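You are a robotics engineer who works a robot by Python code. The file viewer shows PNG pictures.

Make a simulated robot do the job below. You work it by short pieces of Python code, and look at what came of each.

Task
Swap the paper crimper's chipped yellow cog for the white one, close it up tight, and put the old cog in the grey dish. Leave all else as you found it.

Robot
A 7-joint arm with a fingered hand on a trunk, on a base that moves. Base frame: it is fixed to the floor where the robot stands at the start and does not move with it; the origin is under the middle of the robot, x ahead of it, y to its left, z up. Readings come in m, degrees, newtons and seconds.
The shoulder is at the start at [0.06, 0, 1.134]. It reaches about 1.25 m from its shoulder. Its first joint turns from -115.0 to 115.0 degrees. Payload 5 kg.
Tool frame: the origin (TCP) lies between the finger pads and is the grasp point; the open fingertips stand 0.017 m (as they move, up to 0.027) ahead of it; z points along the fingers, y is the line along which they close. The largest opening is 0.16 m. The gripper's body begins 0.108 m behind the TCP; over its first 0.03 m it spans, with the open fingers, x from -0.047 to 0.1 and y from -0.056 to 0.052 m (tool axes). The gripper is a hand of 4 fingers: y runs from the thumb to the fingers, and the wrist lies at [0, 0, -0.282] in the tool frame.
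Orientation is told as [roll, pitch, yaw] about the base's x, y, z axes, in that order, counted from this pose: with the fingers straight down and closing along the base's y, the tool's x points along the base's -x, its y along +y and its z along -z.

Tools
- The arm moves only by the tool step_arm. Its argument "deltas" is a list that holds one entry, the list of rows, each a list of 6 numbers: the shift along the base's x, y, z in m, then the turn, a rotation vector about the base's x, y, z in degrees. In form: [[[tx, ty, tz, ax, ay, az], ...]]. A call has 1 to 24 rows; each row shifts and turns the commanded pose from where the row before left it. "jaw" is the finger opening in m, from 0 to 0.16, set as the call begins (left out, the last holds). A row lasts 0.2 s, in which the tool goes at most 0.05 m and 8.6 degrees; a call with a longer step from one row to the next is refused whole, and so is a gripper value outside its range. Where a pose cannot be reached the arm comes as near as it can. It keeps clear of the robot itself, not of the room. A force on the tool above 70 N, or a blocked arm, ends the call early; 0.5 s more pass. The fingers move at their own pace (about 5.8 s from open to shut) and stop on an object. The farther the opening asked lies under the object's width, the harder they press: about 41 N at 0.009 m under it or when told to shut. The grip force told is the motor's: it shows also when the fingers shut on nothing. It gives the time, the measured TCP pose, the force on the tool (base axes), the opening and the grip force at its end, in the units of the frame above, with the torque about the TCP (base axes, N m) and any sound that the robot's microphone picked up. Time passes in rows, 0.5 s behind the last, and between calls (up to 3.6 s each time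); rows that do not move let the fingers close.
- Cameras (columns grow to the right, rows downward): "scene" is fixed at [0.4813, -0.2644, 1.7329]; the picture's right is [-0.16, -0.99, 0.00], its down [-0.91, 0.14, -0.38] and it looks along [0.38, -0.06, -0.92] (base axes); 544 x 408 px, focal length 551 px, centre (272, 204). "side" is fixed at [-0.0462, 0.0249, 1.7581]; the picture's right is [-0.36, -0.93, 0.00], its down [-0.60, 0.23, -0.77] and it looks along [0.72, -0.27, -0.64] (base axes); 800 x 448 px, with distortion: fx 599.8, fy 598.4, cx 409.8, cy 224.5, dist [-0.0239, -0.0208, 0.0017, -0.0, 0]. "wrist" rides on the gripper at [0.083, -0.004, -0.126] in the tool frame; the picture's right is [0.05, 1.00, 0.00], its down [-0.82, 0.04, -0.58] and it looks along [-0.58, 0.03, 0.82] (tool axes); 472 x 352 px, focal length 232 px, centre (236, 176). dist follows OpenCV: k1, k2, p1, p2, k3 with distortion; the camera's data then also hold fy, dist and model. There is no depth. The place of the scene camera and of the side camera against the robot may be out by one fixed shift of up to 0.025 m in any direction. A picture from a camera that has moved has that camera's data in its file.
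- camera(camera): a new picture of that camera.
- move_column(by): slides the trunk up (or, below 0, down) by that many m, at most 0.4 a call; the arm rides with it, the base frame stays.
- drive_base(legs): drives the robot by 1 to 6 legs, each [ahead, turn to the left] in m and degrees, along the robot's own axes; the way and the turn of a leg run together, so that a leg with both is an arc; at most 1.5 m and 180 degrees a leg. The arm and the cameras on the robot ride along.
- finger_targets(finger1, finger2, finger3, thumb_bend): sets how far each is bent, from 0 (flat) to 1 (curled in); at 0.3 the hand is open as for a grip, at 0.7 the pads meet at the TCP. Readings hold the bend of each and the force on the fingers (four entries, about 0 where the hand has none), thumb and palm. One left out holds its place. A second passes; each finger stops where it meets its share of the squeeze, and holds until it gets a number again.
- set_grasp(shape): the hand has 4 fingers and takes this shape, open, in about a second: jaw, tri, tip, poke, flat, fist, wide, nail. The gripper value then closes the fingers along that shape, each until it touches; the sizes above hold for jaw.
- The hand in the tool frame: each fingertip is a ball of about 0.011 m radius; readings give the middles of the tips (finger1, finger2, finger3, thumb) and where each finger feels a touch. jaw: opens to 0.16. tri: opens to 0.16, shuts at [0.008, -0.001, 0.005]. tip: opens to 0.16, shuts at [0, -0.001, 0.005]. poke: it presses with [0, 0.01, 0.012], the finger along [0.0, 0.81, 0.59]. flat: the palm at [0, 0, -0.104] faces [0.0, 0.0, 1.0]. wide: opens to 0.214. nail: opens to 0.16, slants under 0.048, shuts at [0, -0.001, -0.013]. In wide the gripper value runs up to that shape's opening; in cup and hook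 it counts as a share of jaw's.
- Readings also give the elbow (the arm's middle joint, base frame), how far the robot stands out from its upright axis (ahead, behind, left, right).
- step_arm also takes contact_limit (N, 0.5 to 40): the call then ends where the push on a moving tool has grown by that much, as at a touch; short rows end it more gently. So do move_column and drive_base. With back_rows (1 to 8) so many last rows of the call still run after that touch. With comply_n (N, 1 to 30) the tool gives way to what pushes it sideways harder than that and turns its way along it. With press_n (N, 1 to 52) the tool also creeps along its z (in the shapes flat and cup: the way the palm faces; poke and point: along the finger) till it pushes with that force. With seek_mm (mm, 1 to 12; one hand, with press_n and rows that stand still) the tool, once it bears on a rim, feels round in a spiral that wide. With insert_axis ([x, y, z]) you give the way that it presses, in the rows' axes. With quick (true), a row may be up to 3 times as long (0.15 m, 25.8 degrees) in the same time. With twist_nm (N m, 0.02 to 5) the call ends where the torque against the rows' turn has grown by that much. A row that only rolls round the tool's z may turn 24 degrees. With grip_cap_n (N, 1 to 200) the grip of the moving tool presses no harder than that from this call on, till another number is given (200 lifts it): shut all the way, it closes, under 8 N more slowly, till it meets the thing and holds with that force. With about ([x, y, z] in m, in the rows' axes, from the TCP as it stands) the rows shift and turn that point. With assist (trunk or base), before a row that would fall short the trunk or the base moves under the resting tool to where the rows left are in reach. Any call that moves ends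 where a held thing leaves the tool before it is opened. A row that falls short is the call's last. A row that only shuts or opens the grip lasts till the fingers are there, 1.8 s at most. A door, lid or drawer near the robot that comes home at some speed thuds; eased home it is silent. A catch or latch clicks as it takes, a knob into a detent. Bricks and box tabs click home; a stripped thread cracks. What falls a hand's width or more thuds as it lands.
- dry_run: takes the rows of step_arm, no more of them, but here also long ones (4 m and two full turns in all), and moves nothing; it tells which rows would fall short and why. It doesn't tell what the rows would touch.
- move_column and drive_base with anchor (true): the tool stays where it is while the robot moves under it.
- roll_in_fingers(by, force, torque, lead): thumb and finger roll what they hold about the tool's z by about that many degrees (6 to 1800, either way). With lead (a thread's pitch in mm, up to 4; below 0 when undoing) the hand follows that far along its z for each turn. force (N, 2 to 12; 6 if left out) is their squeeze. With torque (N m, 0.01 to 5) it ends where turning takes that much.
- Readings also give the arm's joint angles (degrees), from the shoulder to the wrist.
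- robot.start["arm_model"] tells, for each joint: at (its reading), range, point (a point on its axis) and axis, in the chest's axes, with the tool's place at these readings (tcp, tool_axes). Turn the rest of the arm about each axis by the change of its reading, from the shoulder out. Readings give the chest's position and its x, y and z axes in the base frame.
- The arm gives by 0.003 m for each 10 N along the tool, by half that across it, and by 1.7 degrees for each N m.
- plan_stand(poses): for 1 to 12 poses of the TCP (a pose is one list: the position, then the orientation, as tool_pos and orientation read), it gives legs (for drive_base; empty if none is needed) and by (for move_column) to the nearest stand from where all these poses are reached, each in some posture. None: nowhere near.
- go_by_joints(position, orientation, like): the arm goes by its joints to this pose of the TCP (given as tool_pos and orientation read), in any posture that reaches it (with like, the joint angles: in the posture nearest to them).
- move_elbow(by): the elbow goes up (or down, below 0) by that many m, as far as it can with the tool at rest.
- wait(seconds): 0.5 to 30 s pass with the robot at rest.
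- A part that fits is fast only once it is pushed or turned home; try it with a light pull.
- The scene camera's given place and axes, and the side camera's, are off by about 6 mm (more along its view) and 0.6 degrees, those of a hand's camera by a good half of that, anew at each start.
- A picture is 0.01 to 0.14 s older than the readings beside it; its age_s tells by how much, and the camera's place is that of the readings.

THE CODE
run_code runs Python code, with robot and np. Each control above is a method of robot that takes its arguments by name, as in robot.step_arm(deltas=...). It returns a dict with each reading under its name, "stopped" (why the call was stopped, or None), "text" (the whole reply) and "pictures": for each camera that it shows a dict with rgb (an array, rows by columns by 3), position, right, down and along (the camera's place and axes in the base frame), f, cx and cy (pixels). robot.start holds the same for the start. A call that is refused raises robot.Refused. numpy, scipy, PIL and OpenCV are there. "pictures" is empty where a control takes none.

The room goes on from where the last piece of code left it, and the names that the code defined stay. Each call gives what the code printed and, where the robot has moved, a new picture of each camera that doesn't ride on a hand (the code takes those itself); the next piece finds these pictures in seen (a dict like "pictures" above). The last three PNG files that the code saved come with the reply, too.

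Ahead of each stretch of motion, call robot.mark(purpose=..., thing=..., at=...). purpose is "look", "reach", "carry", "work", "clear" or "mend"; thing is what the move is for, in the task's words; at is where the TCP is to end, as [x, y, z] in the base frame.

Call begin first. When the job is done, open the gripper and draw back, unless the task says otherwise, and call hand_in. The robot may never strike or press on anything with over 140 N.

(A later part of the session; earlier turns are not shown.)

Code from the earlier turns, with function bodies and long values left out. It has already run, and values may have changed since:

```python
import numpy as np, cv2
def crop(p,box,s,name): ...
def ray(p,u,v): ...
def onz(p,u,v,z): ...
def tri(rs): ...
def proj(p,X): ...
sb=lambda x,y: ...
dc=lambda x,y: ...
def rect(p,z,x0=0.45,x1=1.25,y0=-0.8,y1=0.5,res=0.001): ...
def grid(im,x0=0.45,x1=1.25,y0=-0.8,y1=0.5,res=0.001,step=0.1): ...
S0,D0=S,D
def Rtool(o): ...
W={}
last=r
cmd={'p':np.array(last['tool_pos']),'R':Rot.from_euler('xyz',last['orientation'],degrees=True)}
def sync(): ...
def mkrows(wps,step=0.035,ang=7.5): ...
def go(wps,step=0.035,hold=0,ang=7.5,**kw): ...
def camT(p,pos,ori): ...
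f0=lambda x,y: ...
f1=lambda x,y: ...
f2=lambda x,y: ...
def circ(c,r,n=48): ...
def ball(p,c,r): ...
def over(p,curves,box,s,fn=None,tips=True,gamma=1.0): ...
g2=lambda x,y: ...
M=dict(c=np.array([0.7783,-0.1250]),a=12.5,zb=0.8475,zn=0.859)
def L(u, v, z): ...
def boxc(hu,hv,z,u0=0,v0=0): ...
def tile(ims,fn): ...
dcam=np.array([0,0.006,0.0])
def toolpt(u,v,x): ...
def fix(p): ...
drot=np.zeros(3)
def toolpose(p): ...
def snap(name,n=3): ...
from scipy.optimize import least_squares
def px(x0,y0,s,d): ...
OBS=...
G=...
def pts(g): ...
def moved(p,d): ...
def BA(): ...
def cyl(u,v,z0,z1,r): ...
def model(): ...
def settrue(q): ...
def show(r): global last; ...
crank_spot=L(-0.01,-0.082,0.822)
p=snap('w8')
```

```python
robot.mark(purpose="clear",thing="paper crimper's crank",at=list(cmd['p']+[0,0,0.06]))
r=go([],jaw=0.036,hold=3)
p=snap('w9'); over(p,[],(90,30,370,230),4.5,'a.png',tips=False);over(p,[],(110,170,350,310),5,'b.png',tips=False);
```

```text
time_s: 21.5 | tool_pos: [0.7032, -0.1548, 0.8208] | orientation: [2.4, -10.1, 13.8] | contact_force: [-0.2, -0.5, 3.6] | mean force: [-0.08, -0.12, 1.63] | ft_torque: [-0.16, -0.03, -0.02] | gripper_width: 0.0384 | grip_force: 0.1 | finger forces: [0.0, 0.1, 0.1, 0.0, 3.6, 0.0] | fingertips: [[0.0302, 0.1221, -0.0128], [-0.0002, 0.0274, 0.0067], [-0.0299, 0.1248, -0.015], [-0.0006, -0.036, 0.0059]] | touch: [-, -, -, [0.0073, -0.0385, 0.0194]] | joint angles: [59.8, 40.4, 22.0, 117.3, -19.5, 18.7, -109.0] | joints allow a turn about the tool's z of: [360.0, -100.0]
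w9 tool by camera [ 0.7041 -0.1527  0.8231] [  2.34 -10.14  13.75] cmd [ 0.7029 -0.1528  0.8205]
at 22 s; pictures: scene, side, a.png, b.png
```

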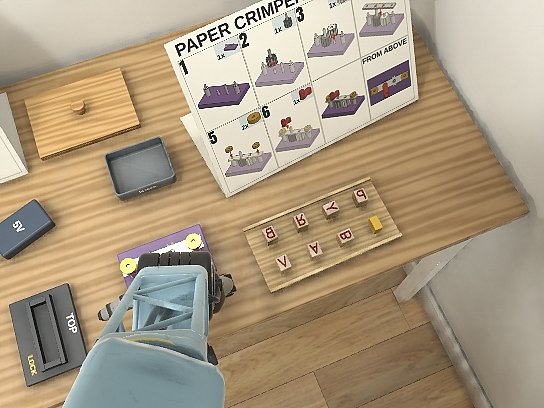

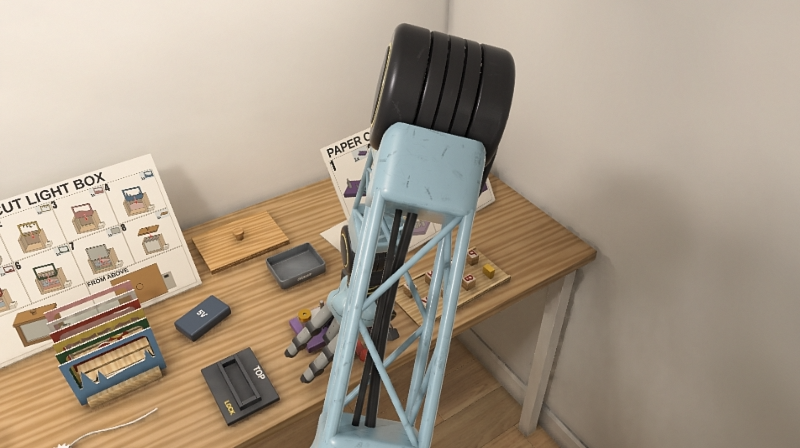

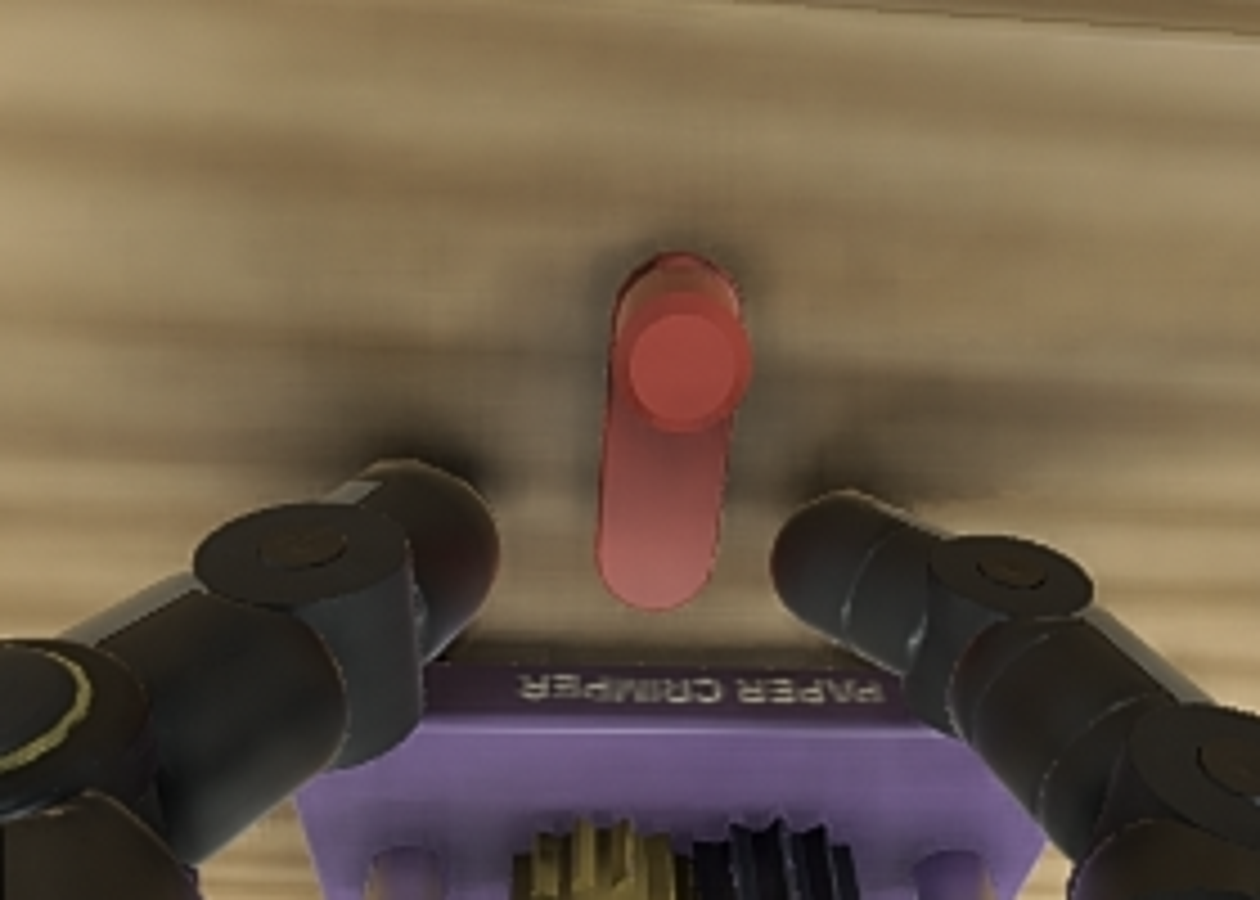

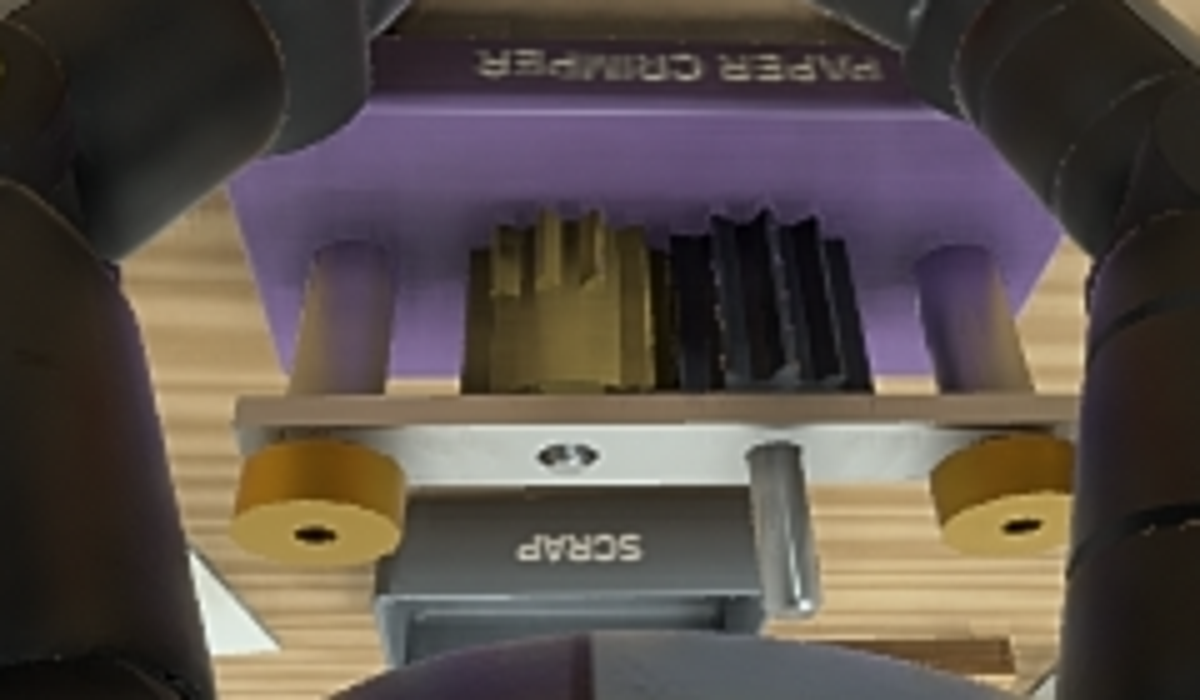

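```python
OBS['w9']=px(110,170,5,dict(nR=(316,535),nL=(1021,526),h=(568,456),bFR=(235,425),s=(775,453)))
YW=G['a']-90
robot.mark(purpose="reach",thing="right thumb nut",at=list(L(-G['un'],0,0.865)))
r=go([(L(-0.01,-0.084,0.865),[2,-8,14],0.022),(L(-0.025,-0.06,0.915),[0,-3,-6]),(L(-G['un'],0,0.905),YW)],step=0.025,ang=8.3)
p=snap('w10'); over(p,model(),(110,0,350,220),4.5,'a.png');over(p,[],(150,0,310,190),5.5,'b.png',tips=False);over(p,[],(0,0,472,352),2.5,'c.png',tips=False);
```

```text
time_s: 25.1 | tool_pos: [0.7981, -0.1783, 0.9047] | orientation: [0.0, -0.2, -76.2] | contact_force: [-0.9, 0.1, -0.6] | ft_torque: [-0.02, 0.02, 0.04] | gripper_width: 0.036 | grip_force: 0.0 | finger forces: [0.0, 0.0, 0.0, 0.1, 0.1, 0.0] | fingertips: [[0.0302, 0.1221, -0.0128], [-0.0002, 0.0274, 0.0067], [-0.0299, 0.1248, -0.015], [0.0, -0.0295, 0.0046]] | joint angles: [36.4, 39.9, -1.9, 96.5, 1.6, 43.5, -32.4] | joints allow a turn about the tool's z of: [250.0, -180.0]
w10 tool by camera [ 0.7957 -0.1763  0.9044] [  0.02  -0.2  -76.29] cmd [ 0.7946 -0.1778  0.905 ]
at 25 s; pictures: scene, side, a.png, b.png, c.png
```

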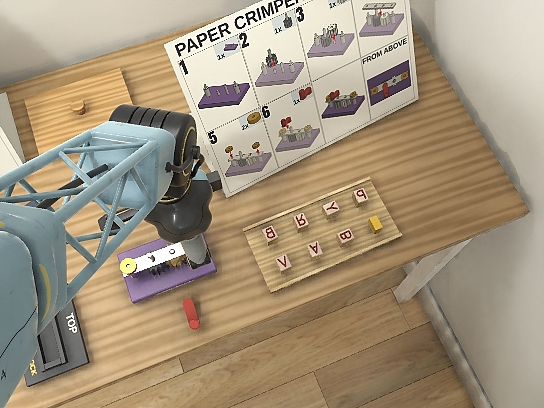

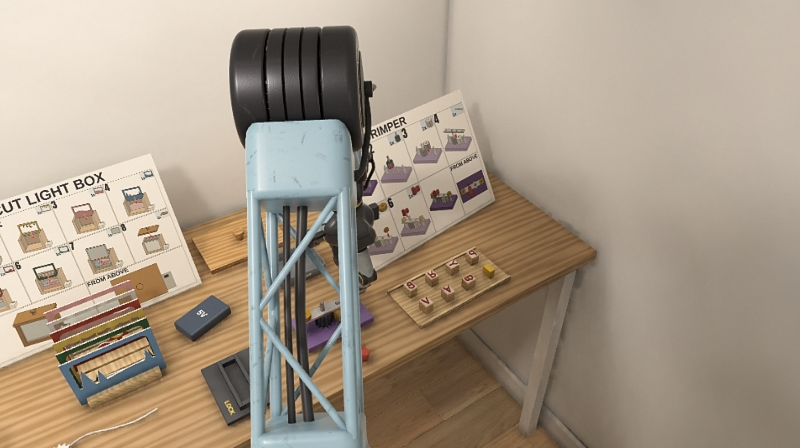

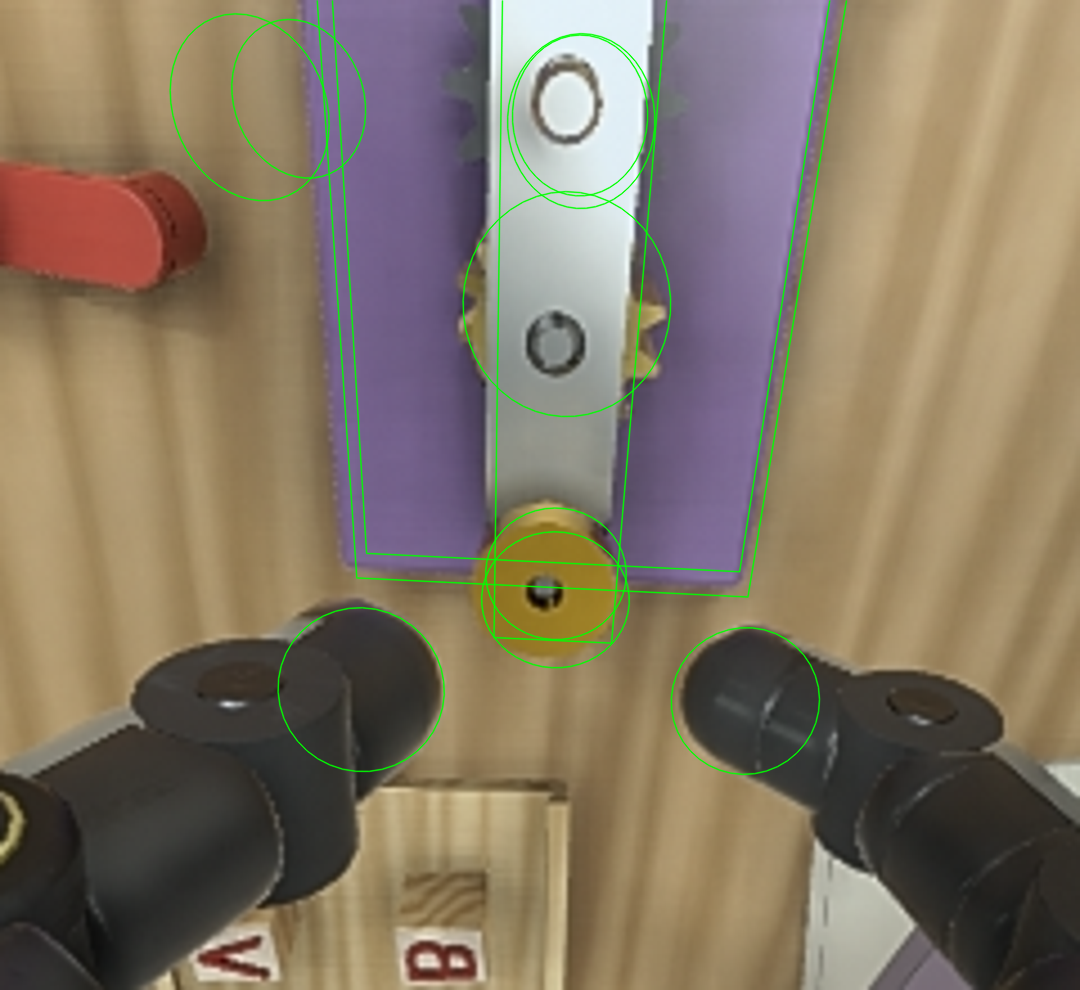

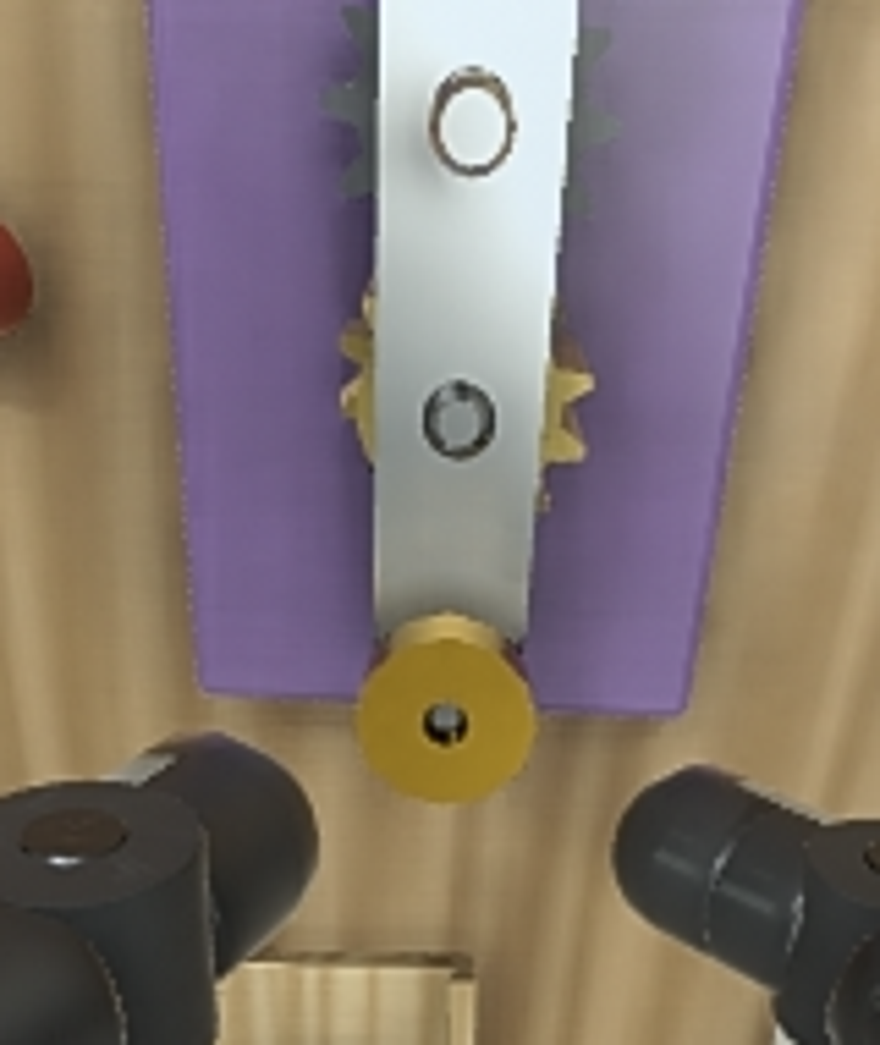

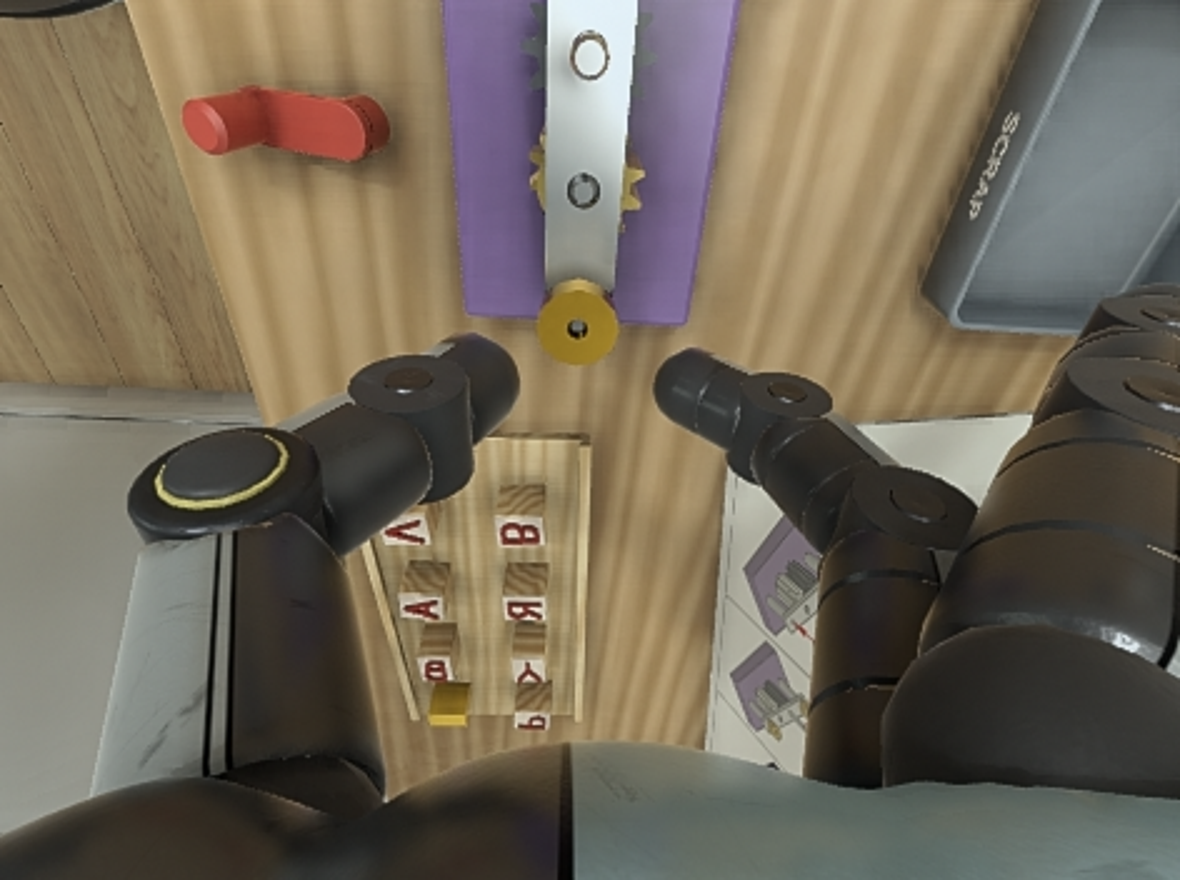

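```python
OBS['w10']=px(150,0,5.5,dict(nR=(445,723),h=(459,420),FR=(202,695),BR=(686,717),st=(473,127)))
OBS['w9']['st']=(110+796/5,170+611/5)
OBS['w7']=px(90,60,4.5,dict(st=(691,550),FR=(270,184),FL=(964,230),bFR=(265,408)))
OBS['w4']=px(90,15,4.5,dict(nR=(194,549),bFR=(125,447),bFL=(968,503),FR=(136,180),FL=(996,246)))
OBS['w5']=px(90,15,4.5,dict(nR=(191,555),bFR=(121,454),bFL=(966,509),FR=(133,186),FL=(993,251),h=(449,537)))
OBS['w6']=px(90,15,4.5,dict(nR=(194,537),bFR=(124,439),bFL=(945,493),FR=(134,179),FL=(973,243),h=(445,521),nL=(867,578)))
G['zs']=0.878
_pts=pts
def pts(g):
    d=_pts(g); d['st']=np.r_[d['s'][:2],g['zs']]; return d
def BA(cal=True):
    global dcam,drot
    ks=list(G);vs=list(OBS);n=len(ks)
    d0=np.r_[dcam,drot]
    def res(x):
        global dcam,drot
        g=dict(zip(ks,x));Pt=pts(g);o=[]
        dcam=x[n:n+3];drot=x[n+3:n+6]
        o+=list(dcam/0.004)+list(drot/0.006) if cal else list((x[n:n+6]-d0)/1e-6)
        for i,v in enumerate(vs):
            d=x[n+6+6*i:][:6];q=moved(fix(W[v]),d)
            for m,uv in OBS[v].items(): o+=list((proj(q,Pt[m])-uv)/(0.7 if m in('FR','FL','BR','BL','s','he') else 0.3))
            o+=list(d[:3]/0.0006)+list(d[3:]/0.002)
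        return np.array(o)
    s=least_squares(res,np.r_[list(G.values()),d0,np.zeros(6*len(vs))],x_scale='jac'); res(s.x)
    G.update(dict(zip(ks,s.x))); print({k:round(float(v),4) for k,v in G.items()},s.cost,dcam,np.degrees(drot))
    M.update(c=np.array([G['cx'],G['cy']]),a=G['a'],zb=G['zb'],zn=G['zn'])
    for k in W: fix(W[k])
    return {v:s.x[n+6+6*i:][:6] for i,v in enumerate(vs)}
E=BA()
for v in E: print(v,E[v][:3],np.degrees(E[v][3:]).round(2),toolpose(moved(W[v],E[v]))[0],toolpose(moved(W[v],E[v]))[0]-W[v]['tool_pos'])
def model(): return [boxc(G['Bl'],G['Bw'],G['z0']),boxc(G['Bl'],G['Bw'],0.801),boxc(G['bl'],G['bw'],G['zb']),boxc(G['bl'],G['bw'],G['zb']-0.004)]+cyl(G['un'],0,G['zn']-0.009,G['zn'],0.013)+cyl(-G['un'],0,G['zn']-0.009,G['zn'],0.013)+cyl(G['up'],0,G['zb'],G['zs'],0.004)+cyl(-G['up'],0,G['z0']+0.001,G['zb']-0.006,0.018)
over(moved(W['w9'],E['w9']),model(),(110,170,350,310),5,'a.png',tips=False);over(moved(W['w10'],E['w10']),model(),(110,0,350,220),4.5,'b.png');
```

```text
{'cx': 0.7806, 'cy': -0.1226, 'a': 13.5844, 'zb': 0.8562, 'zn': 0.8681, 'un': 0.0549, 'up': 0.0168, 'bl': 0.0681, 'bw': 0.0111, 'zk': 0.9096, 'vk': -0.034, 'uk': 0.0169, 'z0': 0.8193, 'Bl': 0.074, 'Bw': 0.0438, 'zh': 0.8858, 'zs': 0.8803} 36.13991047152329 [ 0.0005  0.0072 -0.0018] [-0.1012  0.2495  0.1039]
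w3 [ 0.0002  0.0008 -0.0003] [ 0.06 -0.01 -0.  ] [ 0.7808 -0.1043  0.9052] [ 0.0002 -0.0001  0.002 ]
w2 [-0.0002 -0.0011 -0.0001] [-0.12 -0.   -0.1 ] [ 0.7621 -0.1073  0.9356] [ 0.0009 -0.0002  0.0005]
w1 [-0.0001  0.0005  0.0004] [0.12 0.07 0.09] [ 0.7233 -0.1888  0.9517] [0.0006 0.0004 0.001 ]
w0 [-0.0001  0.0002 -0.    ] [0.01 0.02 0.04] [ 0.658  -0.3415  0.9548] [0.     0.0011 0.0029]
w9 [-0.0002 -0.0011 -0.0001] [-0.07  0.04 -0.1 ] [ 0.7038 -0.1542  0.8228] [0.0006 0.0006 0.002 ]
w10 [-0.     -0.0001  0.0003] [-0.04  0.01 -0.02] [ 0.7956 -0.1765  0.9047] [-0.0025  0.0018  0.    ]
w7 [ 0.0006  0.0006 -0.    ] [ 0.07 -0.07  0.06] [ 0.7404 -0.1267  0.907 ] [0.0004 0.0011 0.0013]
w4 [-0.0004  0.      0.0001] [-0.03  0.03  0.05] [ 0.7782 -0.1072  0.8854] [0.0007 0.0002 0.0002]
w5 [ 0.0005  0.0005 -0.0007] [ 0.04 -0.02  0.02] [ 0.7772 -0.107   0.8849] [0.0015 0.0017 0.0002]
w6 [-0.0003 -0.0004  0.0006] [-0.01 -0.   -0.04] [ 0.7768 -0.105   0.891 ] [0.0003 0.0006 0.0011]
at 25 s; pictures: a.png, b.png
```

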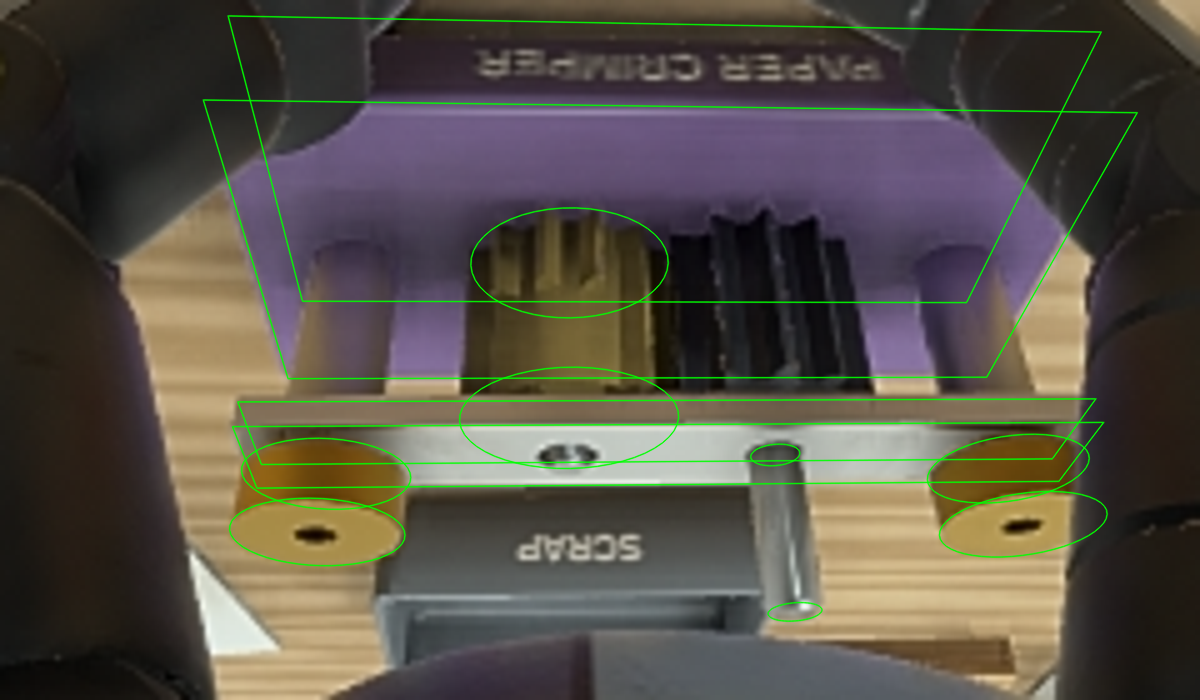

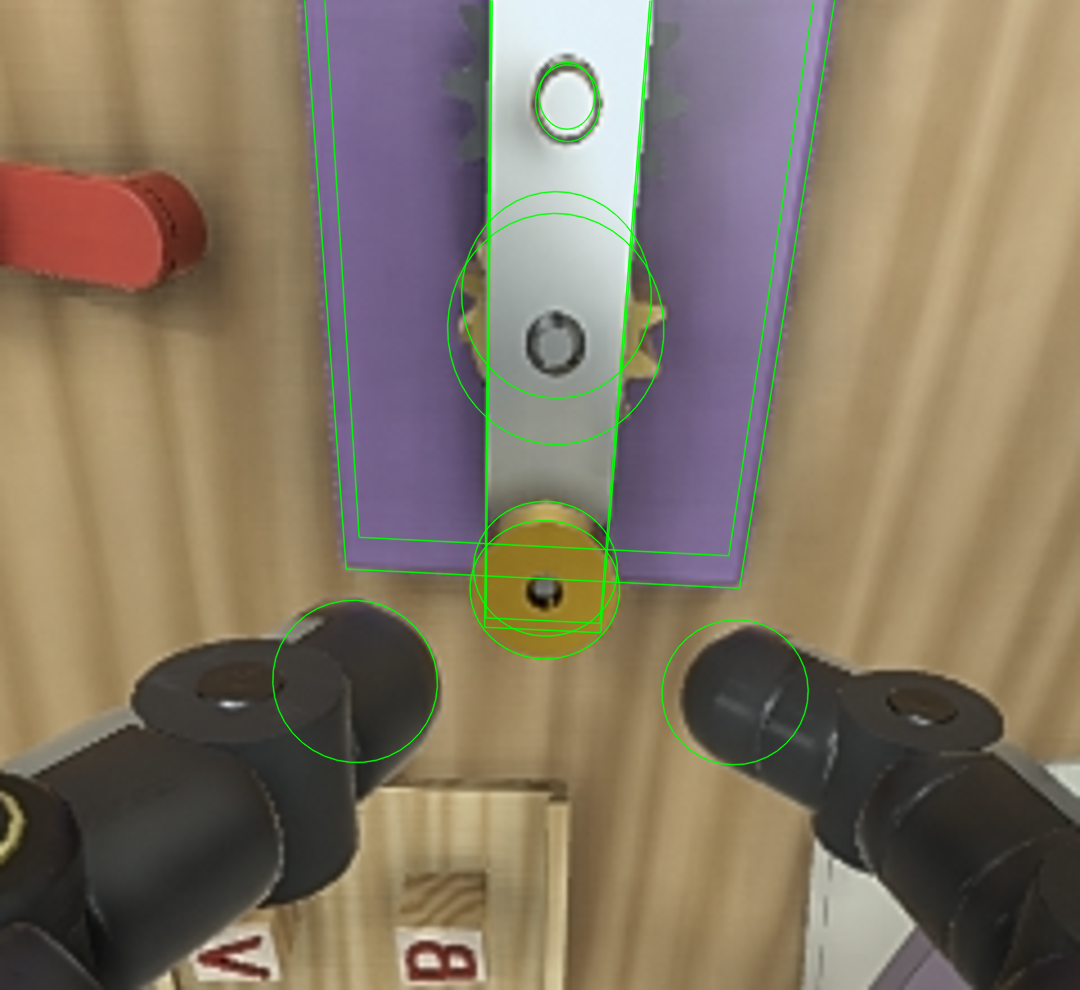

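```python
def BA():
    global dcam,drot
    ks=list(G);vs=list(OBS);n=len(ks)
    d0=np.r_[dcam,drot]
    def res(x):
        global dcam,drot
        g=dict(zip(ks,x));Pt=pts(g);o=[(g['zn']-0.8655)/0.0003]
        dcam=x[n:n+3];drot=x[n+3:n+6]
        o+=list(dcam/0.004)+list(drot/0.006)
        for i,v in enumerate(vs):
            d=x[n+6+6*i:][:6];q=moved(fix(W[v]),d)
            for m,uv in OBS[v].items(): o+=list((proj(q,Pt[m])-uv)/(0.7 if m in('FR','FL','BR','BL','s','he') else 0.3))
            o+=list(d[:3]/0.0007)+list(d[3:]/0.002)
            if v=='w5':
                t,R=toolpose(q); o.append(((R.T@(Pt['st']-t))[1]+0.0006)/0.0003)
        return np.array(o)
    s=least_squares(res,np.r_[list(G.values()),d0,np.zeros(6*len(vs))],x_scale='jac'); res(s.x)
    G.update(dict(zip(ks,s.x))); print({k:round(float(v),4) for k,v in G.items()},s.cost,dcam,np.degrees(drot))
    M.update(c=np.array([G['cx'],G['cy']]),a=G['a'],zb=G['zb'],zn=G['zn'])
    for k in W: fix(W[k])
    return {v:s.x[n+6+6*i:][:6] for i,v in enumerate(vs)}
E=BA()
settrue(moved(W['w10'],E['w10'])); print(cmd['p'])
tg=L(-G['un'],0.0006,G['zn']+0.0005); print(tg)
r=go([(tg,YW)],step=0.008,contact_limit=4)
p=snap('w11'); over(p,model(),(130,0,330,220),4.5,'a.png');
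```

```text
{'cx': 0.7807, 'cy': -0.1236, 'a': 13.5989, 'zb': 0.8537, 'zn': 0.8655, 'un': 0.0547, 'up': 0.0167, 'bl': 0.0679, 'bw': 0.011, 'zk': 0.907, 'vk': -0.0339, 'uk': 0.0169, 'z0': 0.8169, 'Bl': 0.0738, 'Bw': 0.0437, 'zh': 0.8832, 'zs': 0.8777} 35.824100722541004 [-0.0005  0.0056  0.0006] [-0.09    0.2429  0.092 ]
[ 0.7966 -0.177   0.9048]
[ 0.7942 -0.1766  0.866 ]
time_s: 27.2 | tool_pos: [0.7925, -0.1776, 0.8667] | orientation: [0.2, -0.1, -76.1] | contact_force: [-0.8, 1.2, 0.4] | ft_torque: [-0.01, -0.01, 0.02] | gripper_width: 0.036 | grip_force: 0.0 | finger forces: [0.1, 0.0, 0.0, 0.0, 0.1, 0.0] | fingertips: [[0.0302, 0.1221, -0.0128], [-0.0002, 0.0274, 0.0067], [-0.0299, 0.1248, -0.015], [0.0, -0.0295, 0.0046]] | joint angles: [36.8, 42.5, -1.7, 97.4, 1.8, 39.9, -33.0] | joints allow a turn about the tool's z of: [250.0, -180.0]
w11 tool by camera [ 0.7927 -0.1782  0.8675] [  0.21  -0.05 -76.  ] cmd [ 0.7942 -0.1766  0.866 ]
at 27 s; pictures: scene, side, a.png
```

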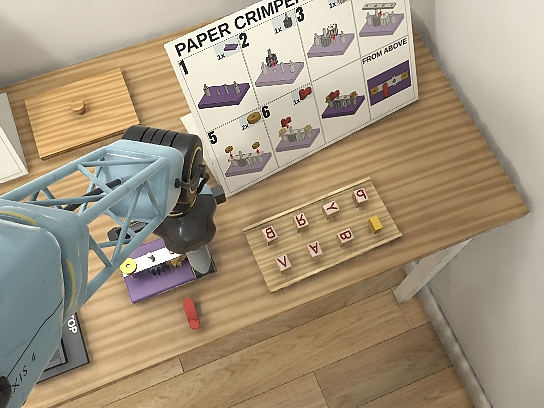

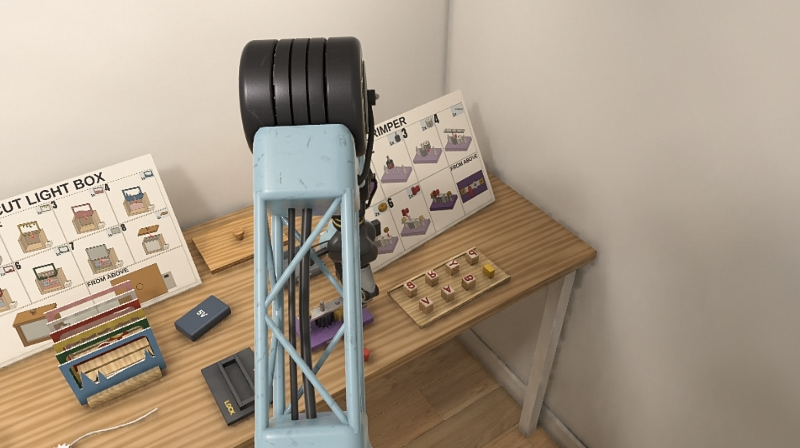

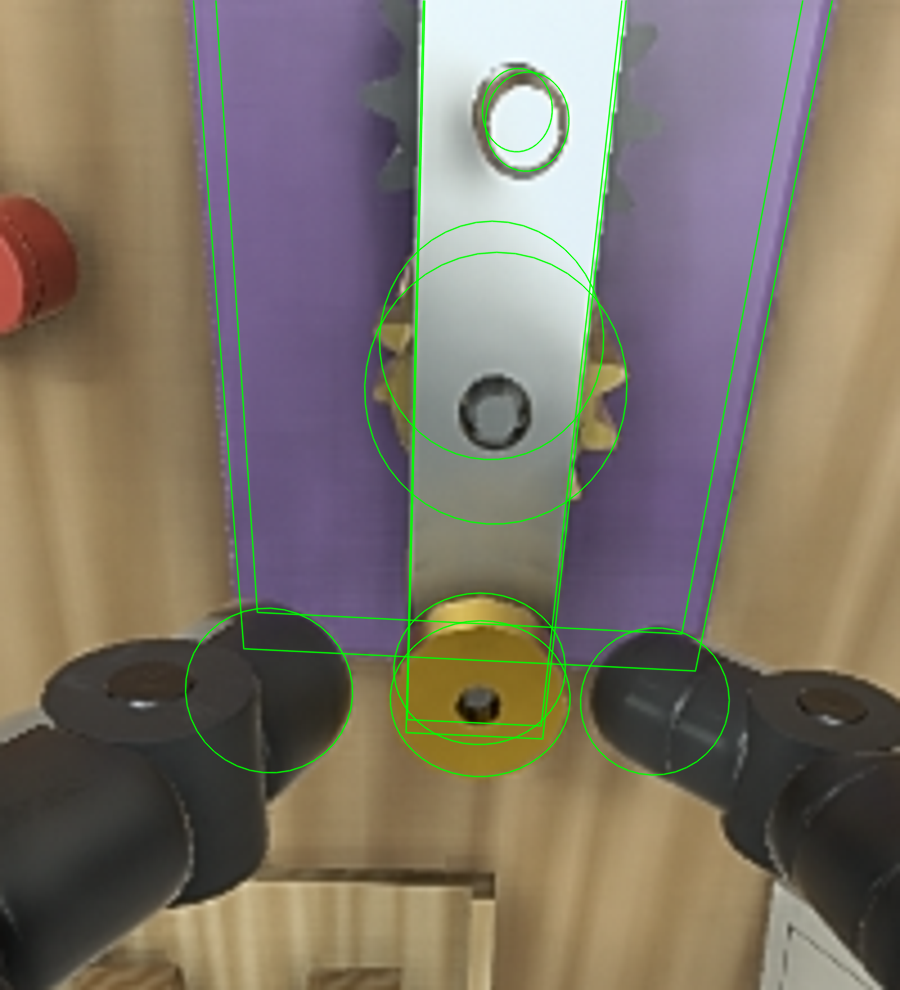

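```python
def locate(name,obs,extra={}):
    Pt=pts(G); Pt.update(extra)
    def res(d):
        q=moved(W[name],d);o=[]
        for m,uv in obs.items(): o+=list((proj(q,Pt[m])-uv)/(0.8 if m in('FR','FL','BR','BL','s') else 0.35))
        return np.r_[o,d[:3]/0.0008,d[3:]/0.002]
    s=least_squares(res,np.zeros(6),x_scale='jac'); q=moved(W[name],s.x); settrue(q)
    print('true tool',cmd['p'],'uvz',UV(cmd['p']),'shift',s.x[:3],'cost',round(s.cost,1)); return q
def UV(X):
    a=np.radians(M['a']);d=np.array(X[:2])-M['c']; return np.array([d@[-np.sin(a),np.cos(a)],d@[np.cos(a),np.sin(a)],X[2]])
OBS['w11']=px(130,0,4.5,dict(nR=(479,705),h=(495,412),st=(522,125)))
q=locate('w11',OBS['w11'])
robot.mark(purpose="work",thing="right thumb nut",at=list(tg))
r=go([(tg,None)])
r=robot.roll_in_fingers(by=-360,force=8,lead=-1.5); show(r); sync()
p=snap('w12'); over(p,model(),(130,0,330,220),4.5,'a.png');
```

```text
true tool [ 0.7929 -0.1779  0.8672] uvz [-0.0557 -0.001   0.8672] shift [ 0.0003  0.0003 -0.0003] cost 1.1
time_s: 27.8 | tool_pos: [0.794, -0.1774, 0.8632] | orientation: [0.1, -0.1, -76.1] | contact_force: [-0.3, 0.5, 0.7] | ft_torque: [-0.03, 0.01, 0.02] | gripper_width: 0.036 | grip_force: 0.0 | finger forces: [0.1, 0.0, 0.0, 0.0, 0.1, 0.1] | fingertips: [[0.0302, 0.1221, -0.0128], [-0.0002, 0.0274, 0.0067], [-0.0299, 0.1248, -0.015], [0.0, -0.0295, 0.0046]] | joint angles: [36.6, 42.8, -1.7, 97.2, 1.8, 39.9, -32.8] | joints allow a turn about the tool's z of: [250.0, -180.0]
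time_s: 88.9 | tool_pos: [0.786, -0.1748, 0.89] | orientation: [-2.0, -3.0, 156.2] | contact_force: [-0.3, -0.6, 3.8] | ft_torque: [0.33, -0.13, 0.0] | gripper_width: 0.1584 | grip_force: 0.1 | finger forces: [0.0, 0.1, 0.1, 0.0, 3.5, 0.1] | fingertips: [[0.0303, 0.1238, -0.0145], [0.0002, 0.0899, 0.0057], [-0.0299, 0.1248, -0.015], [0.0003, -0.0918, 0.0035]] | touch: [-, -, -, [-0.0001, -0.0947, 0.0145]] | joint angles: [16.5, 45.8, -31.9, 95.9, 32.1, 50.8, 71.5] | stopped: the force on the tool changed by as much as was asked; the commanded pose is now the measured one | fingers rolled: -221.0 | strokes: 5
w12 tool by camera [ 0.7861 -0.1728  0.8907] [ -1.85  -3.1  156.15] cmd [ 0.786  -0.1748  0.89  ]
at 89 s; pictures: scene, side, a.png
```

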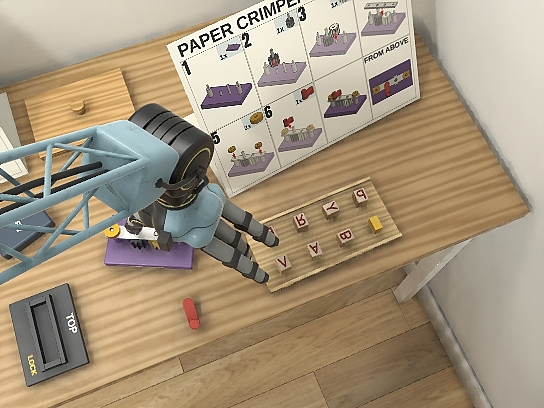

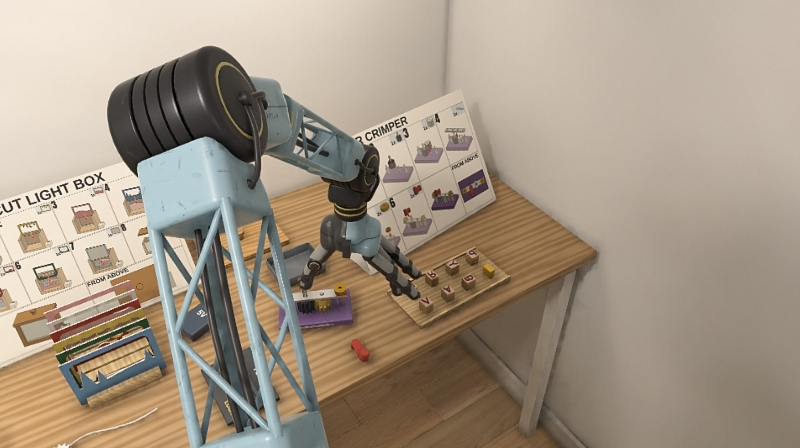

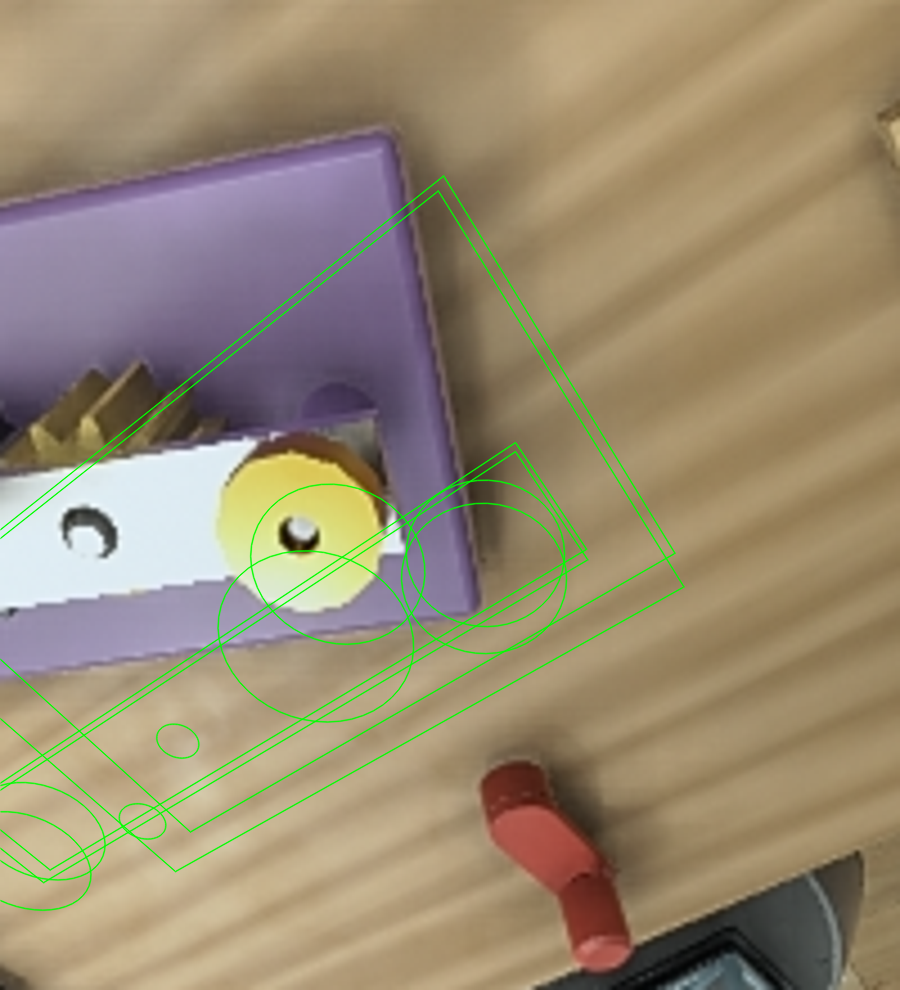

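```python
print(r['text'])
over(p,[],(0,0,472,352),2.5,'a.png',tips=False)
tile([over(S0,[],(90,120,300,340),3),over(seen['scene'],[],(90,120,300,340),3)],'b.png')
tile([over(D0,[],(250,180,520,380),2.5),over(seen['side'],[],(250,180,520,380),2.5)],'c.png')
t,R=toolpose(p); print('touch',t+R@np.array([-0.0001,-0.0947,0.0145]))
print(onz(p,130+299/4.5,534/4.5,G['zn']),onz(p,130+89/4.5,533/4.5,G['zb']),onz(p,130+392/4.5,128/4.5,G['z0']),onz(p,130+480/4.5,612/4.5,G['z0']))
```

```text
time_s: 88.9
tool_pos: [0.786, -0.1748, 0.89]
orientation: [-2.0, -3.0, 156.2]
contact_force: [-0.3, -0.6, 3.8]
ft_torque: [0.33, -0.13, 0.0]
gripper_width: 0.1584
grip_force: 0.1
shape: tip
bend: [0.01, 0.3, 0.01, 0.31]
finger forces: [0.0, 0.1, 0.1, 0.0, 3.5, 0.1]
fingertips: [[0.0303, 0.1238, -0.0145], [0.0002, 0.0899, 0.0057], [-0.0299, 0.1248, -0.015], [0.0003, -0.0918, 0.0035]]
touch: [-, -, -, [-0.0001, -0.0947, 0.0145]]
joint angles: [16.5, 45.8, -31.9, 95.9, 32.1, 50.8, 71.5]
elbow: [0.5122, 0.0366, 1.4554]
trunk travel left (down, up): [-0.49, 0.5]
robot x, y, heading: [0.0726, 0.0117, 20.2]
stands out: [0.696, 0.31, 0.35, 0.554]
chest position: [0.07, 0.0124, 1.1335]
chest axes: [[0.9374, 0.3483, 0.0001], [-0.3483, 0.9374, 0.0001], [-0.0001, -0.0001, 1.0]]
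stopped: the force on the tool changed by as much as was asked; the commanded pose is now the measured one
fingers rolled: -221.0
strokes: 5
touch [ 0.8239 -0.0855  0.8793]
[ 0.8108 -0.153   0.8655] [ 0.819  -0.1157  0.8537] [ 0.8513 -0.1815  0.8169] [ 0.7645 -0.1637  0.8169]
at 89 s; pictures: a.png, b.png, c.png
```

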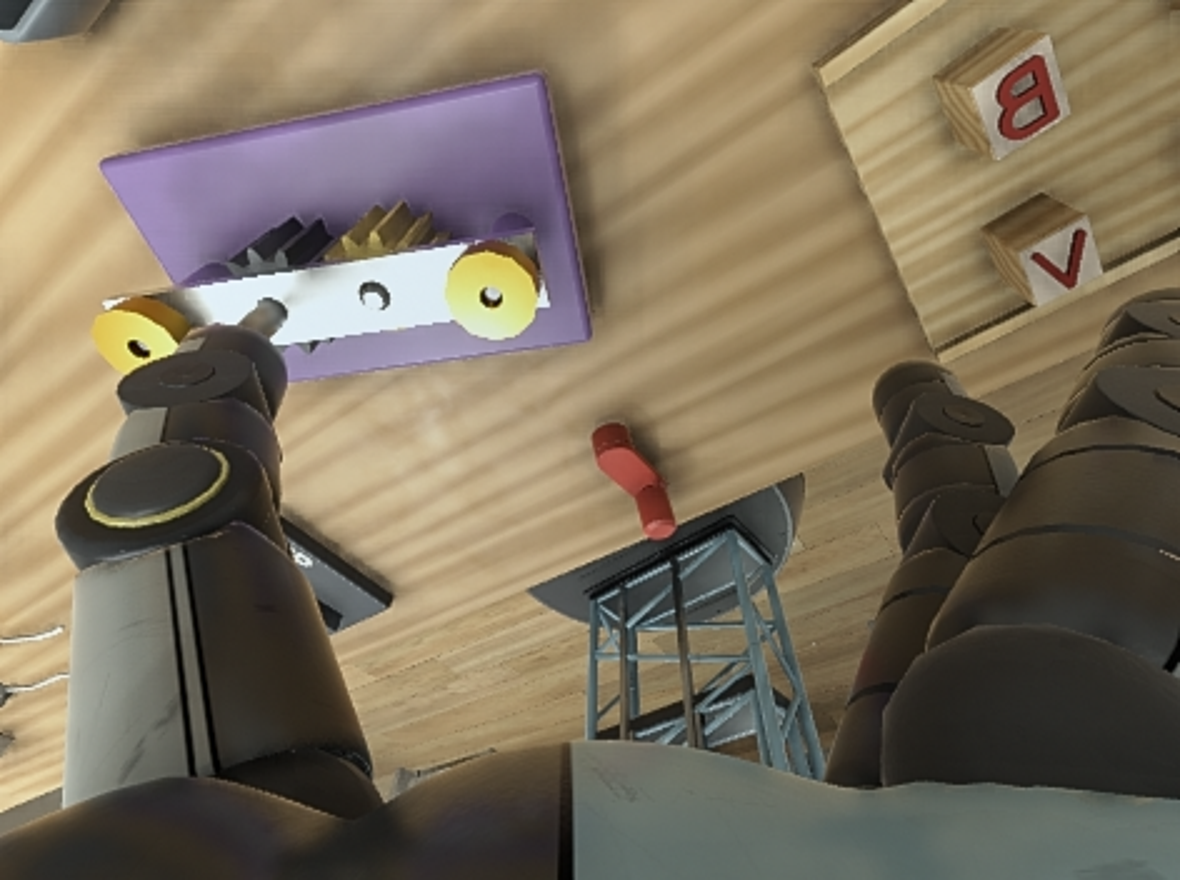

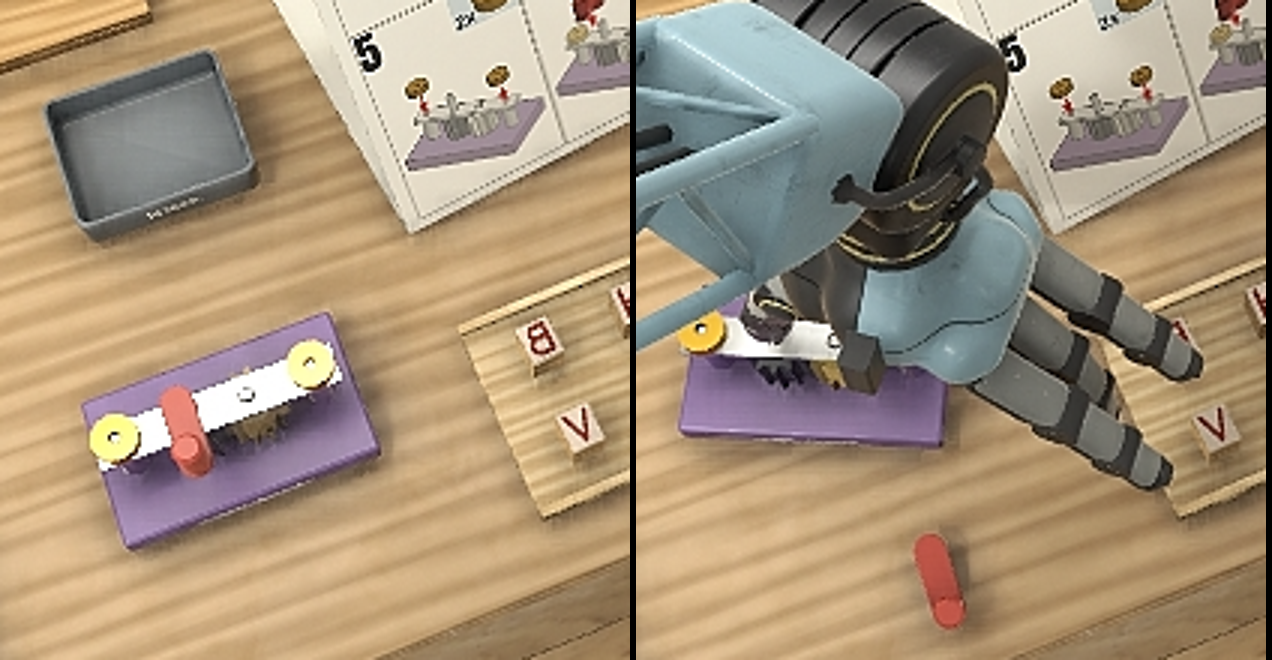

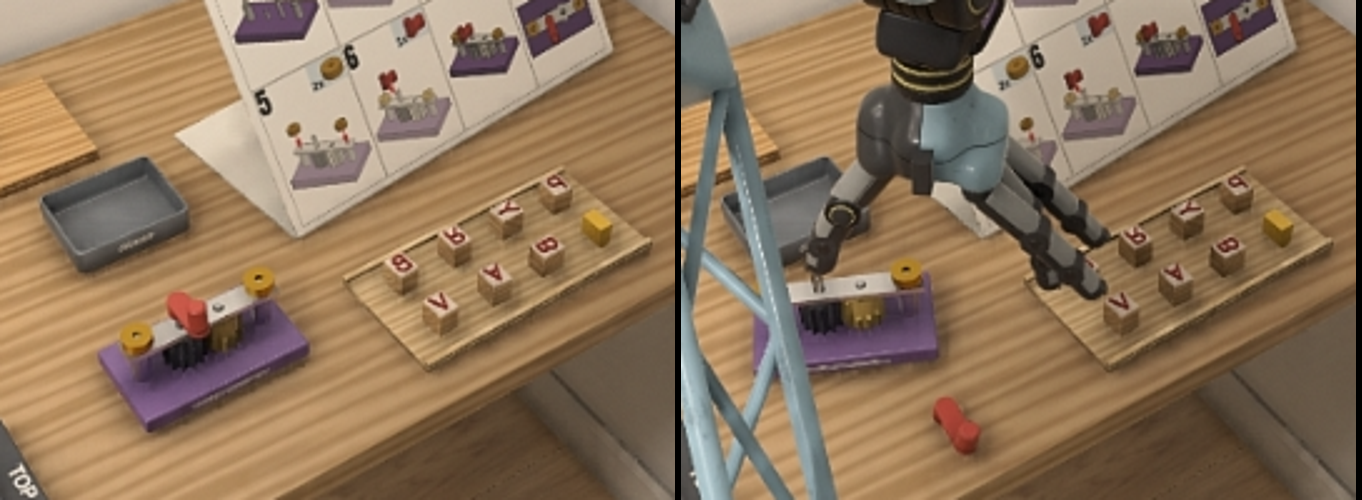

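```python
G0=dict(G)
def refit(name,obs,free=()):
    def res(x):
        g=dict(G);g.update(cx=x[0],cy=x[1],a=x[2]);Pt=pts(g)
        for i,f in enumerate(free): Pt[f]=Pt[f]+[0,0,x[6+i]]
        q=moved(W[name],np.r_[0,0,x[3],x[4],x[5],0]);o=[]
        for m,uv in obs.items(): o+=list((proj(q,Pt[m])-uv)/(0.8 if m in('FR','FL','BR','BL','s') else 0.35))
        return np.r_[o,x[3]/0.0007,x[4:6]/0.002]
    s=least_squares(res,np.r_[G['cx'],G['cy'],G['a'],np.zeros(3+len(free))],x_scale='jac');x=s.x
    G.update(cx=x[0],cy=x[1],a=x[2]);M.update(c=x[:2].copy(),a=x[2])
    q=moved(W[name],np.r_[0,0,x[3],x[4],x[5],0]);settrue(q)
    print('crimper',x[:3],'dz',x[3].round(4),'rise',x[6:],'cost',round(s.cost,1),'tool uvz',UV(cmd['p']));return q
o=px(0,0,2.5,dict(nL=(139,349),BL=(99,164),bBL=(103,301),s=(270,314)));o.update(px(130,0,4.5,dict(nR=(299,534),h=(89,533),BR=(396,131),FR=(482,613),bBR=(378,416),bFR=(406,553))))
q=refit('w12',o,free=('nR',))
over(q,model(),(20,10,260,170),5,'a.png');
```

```text
crimper [  0.8225  -0.1    -11.2651] dz -0.0008 rise [0.0014] cost 13.4 tool uvz [-0.0783 -0.0213  0.8898]
at 89 s; pictures: a.png
```

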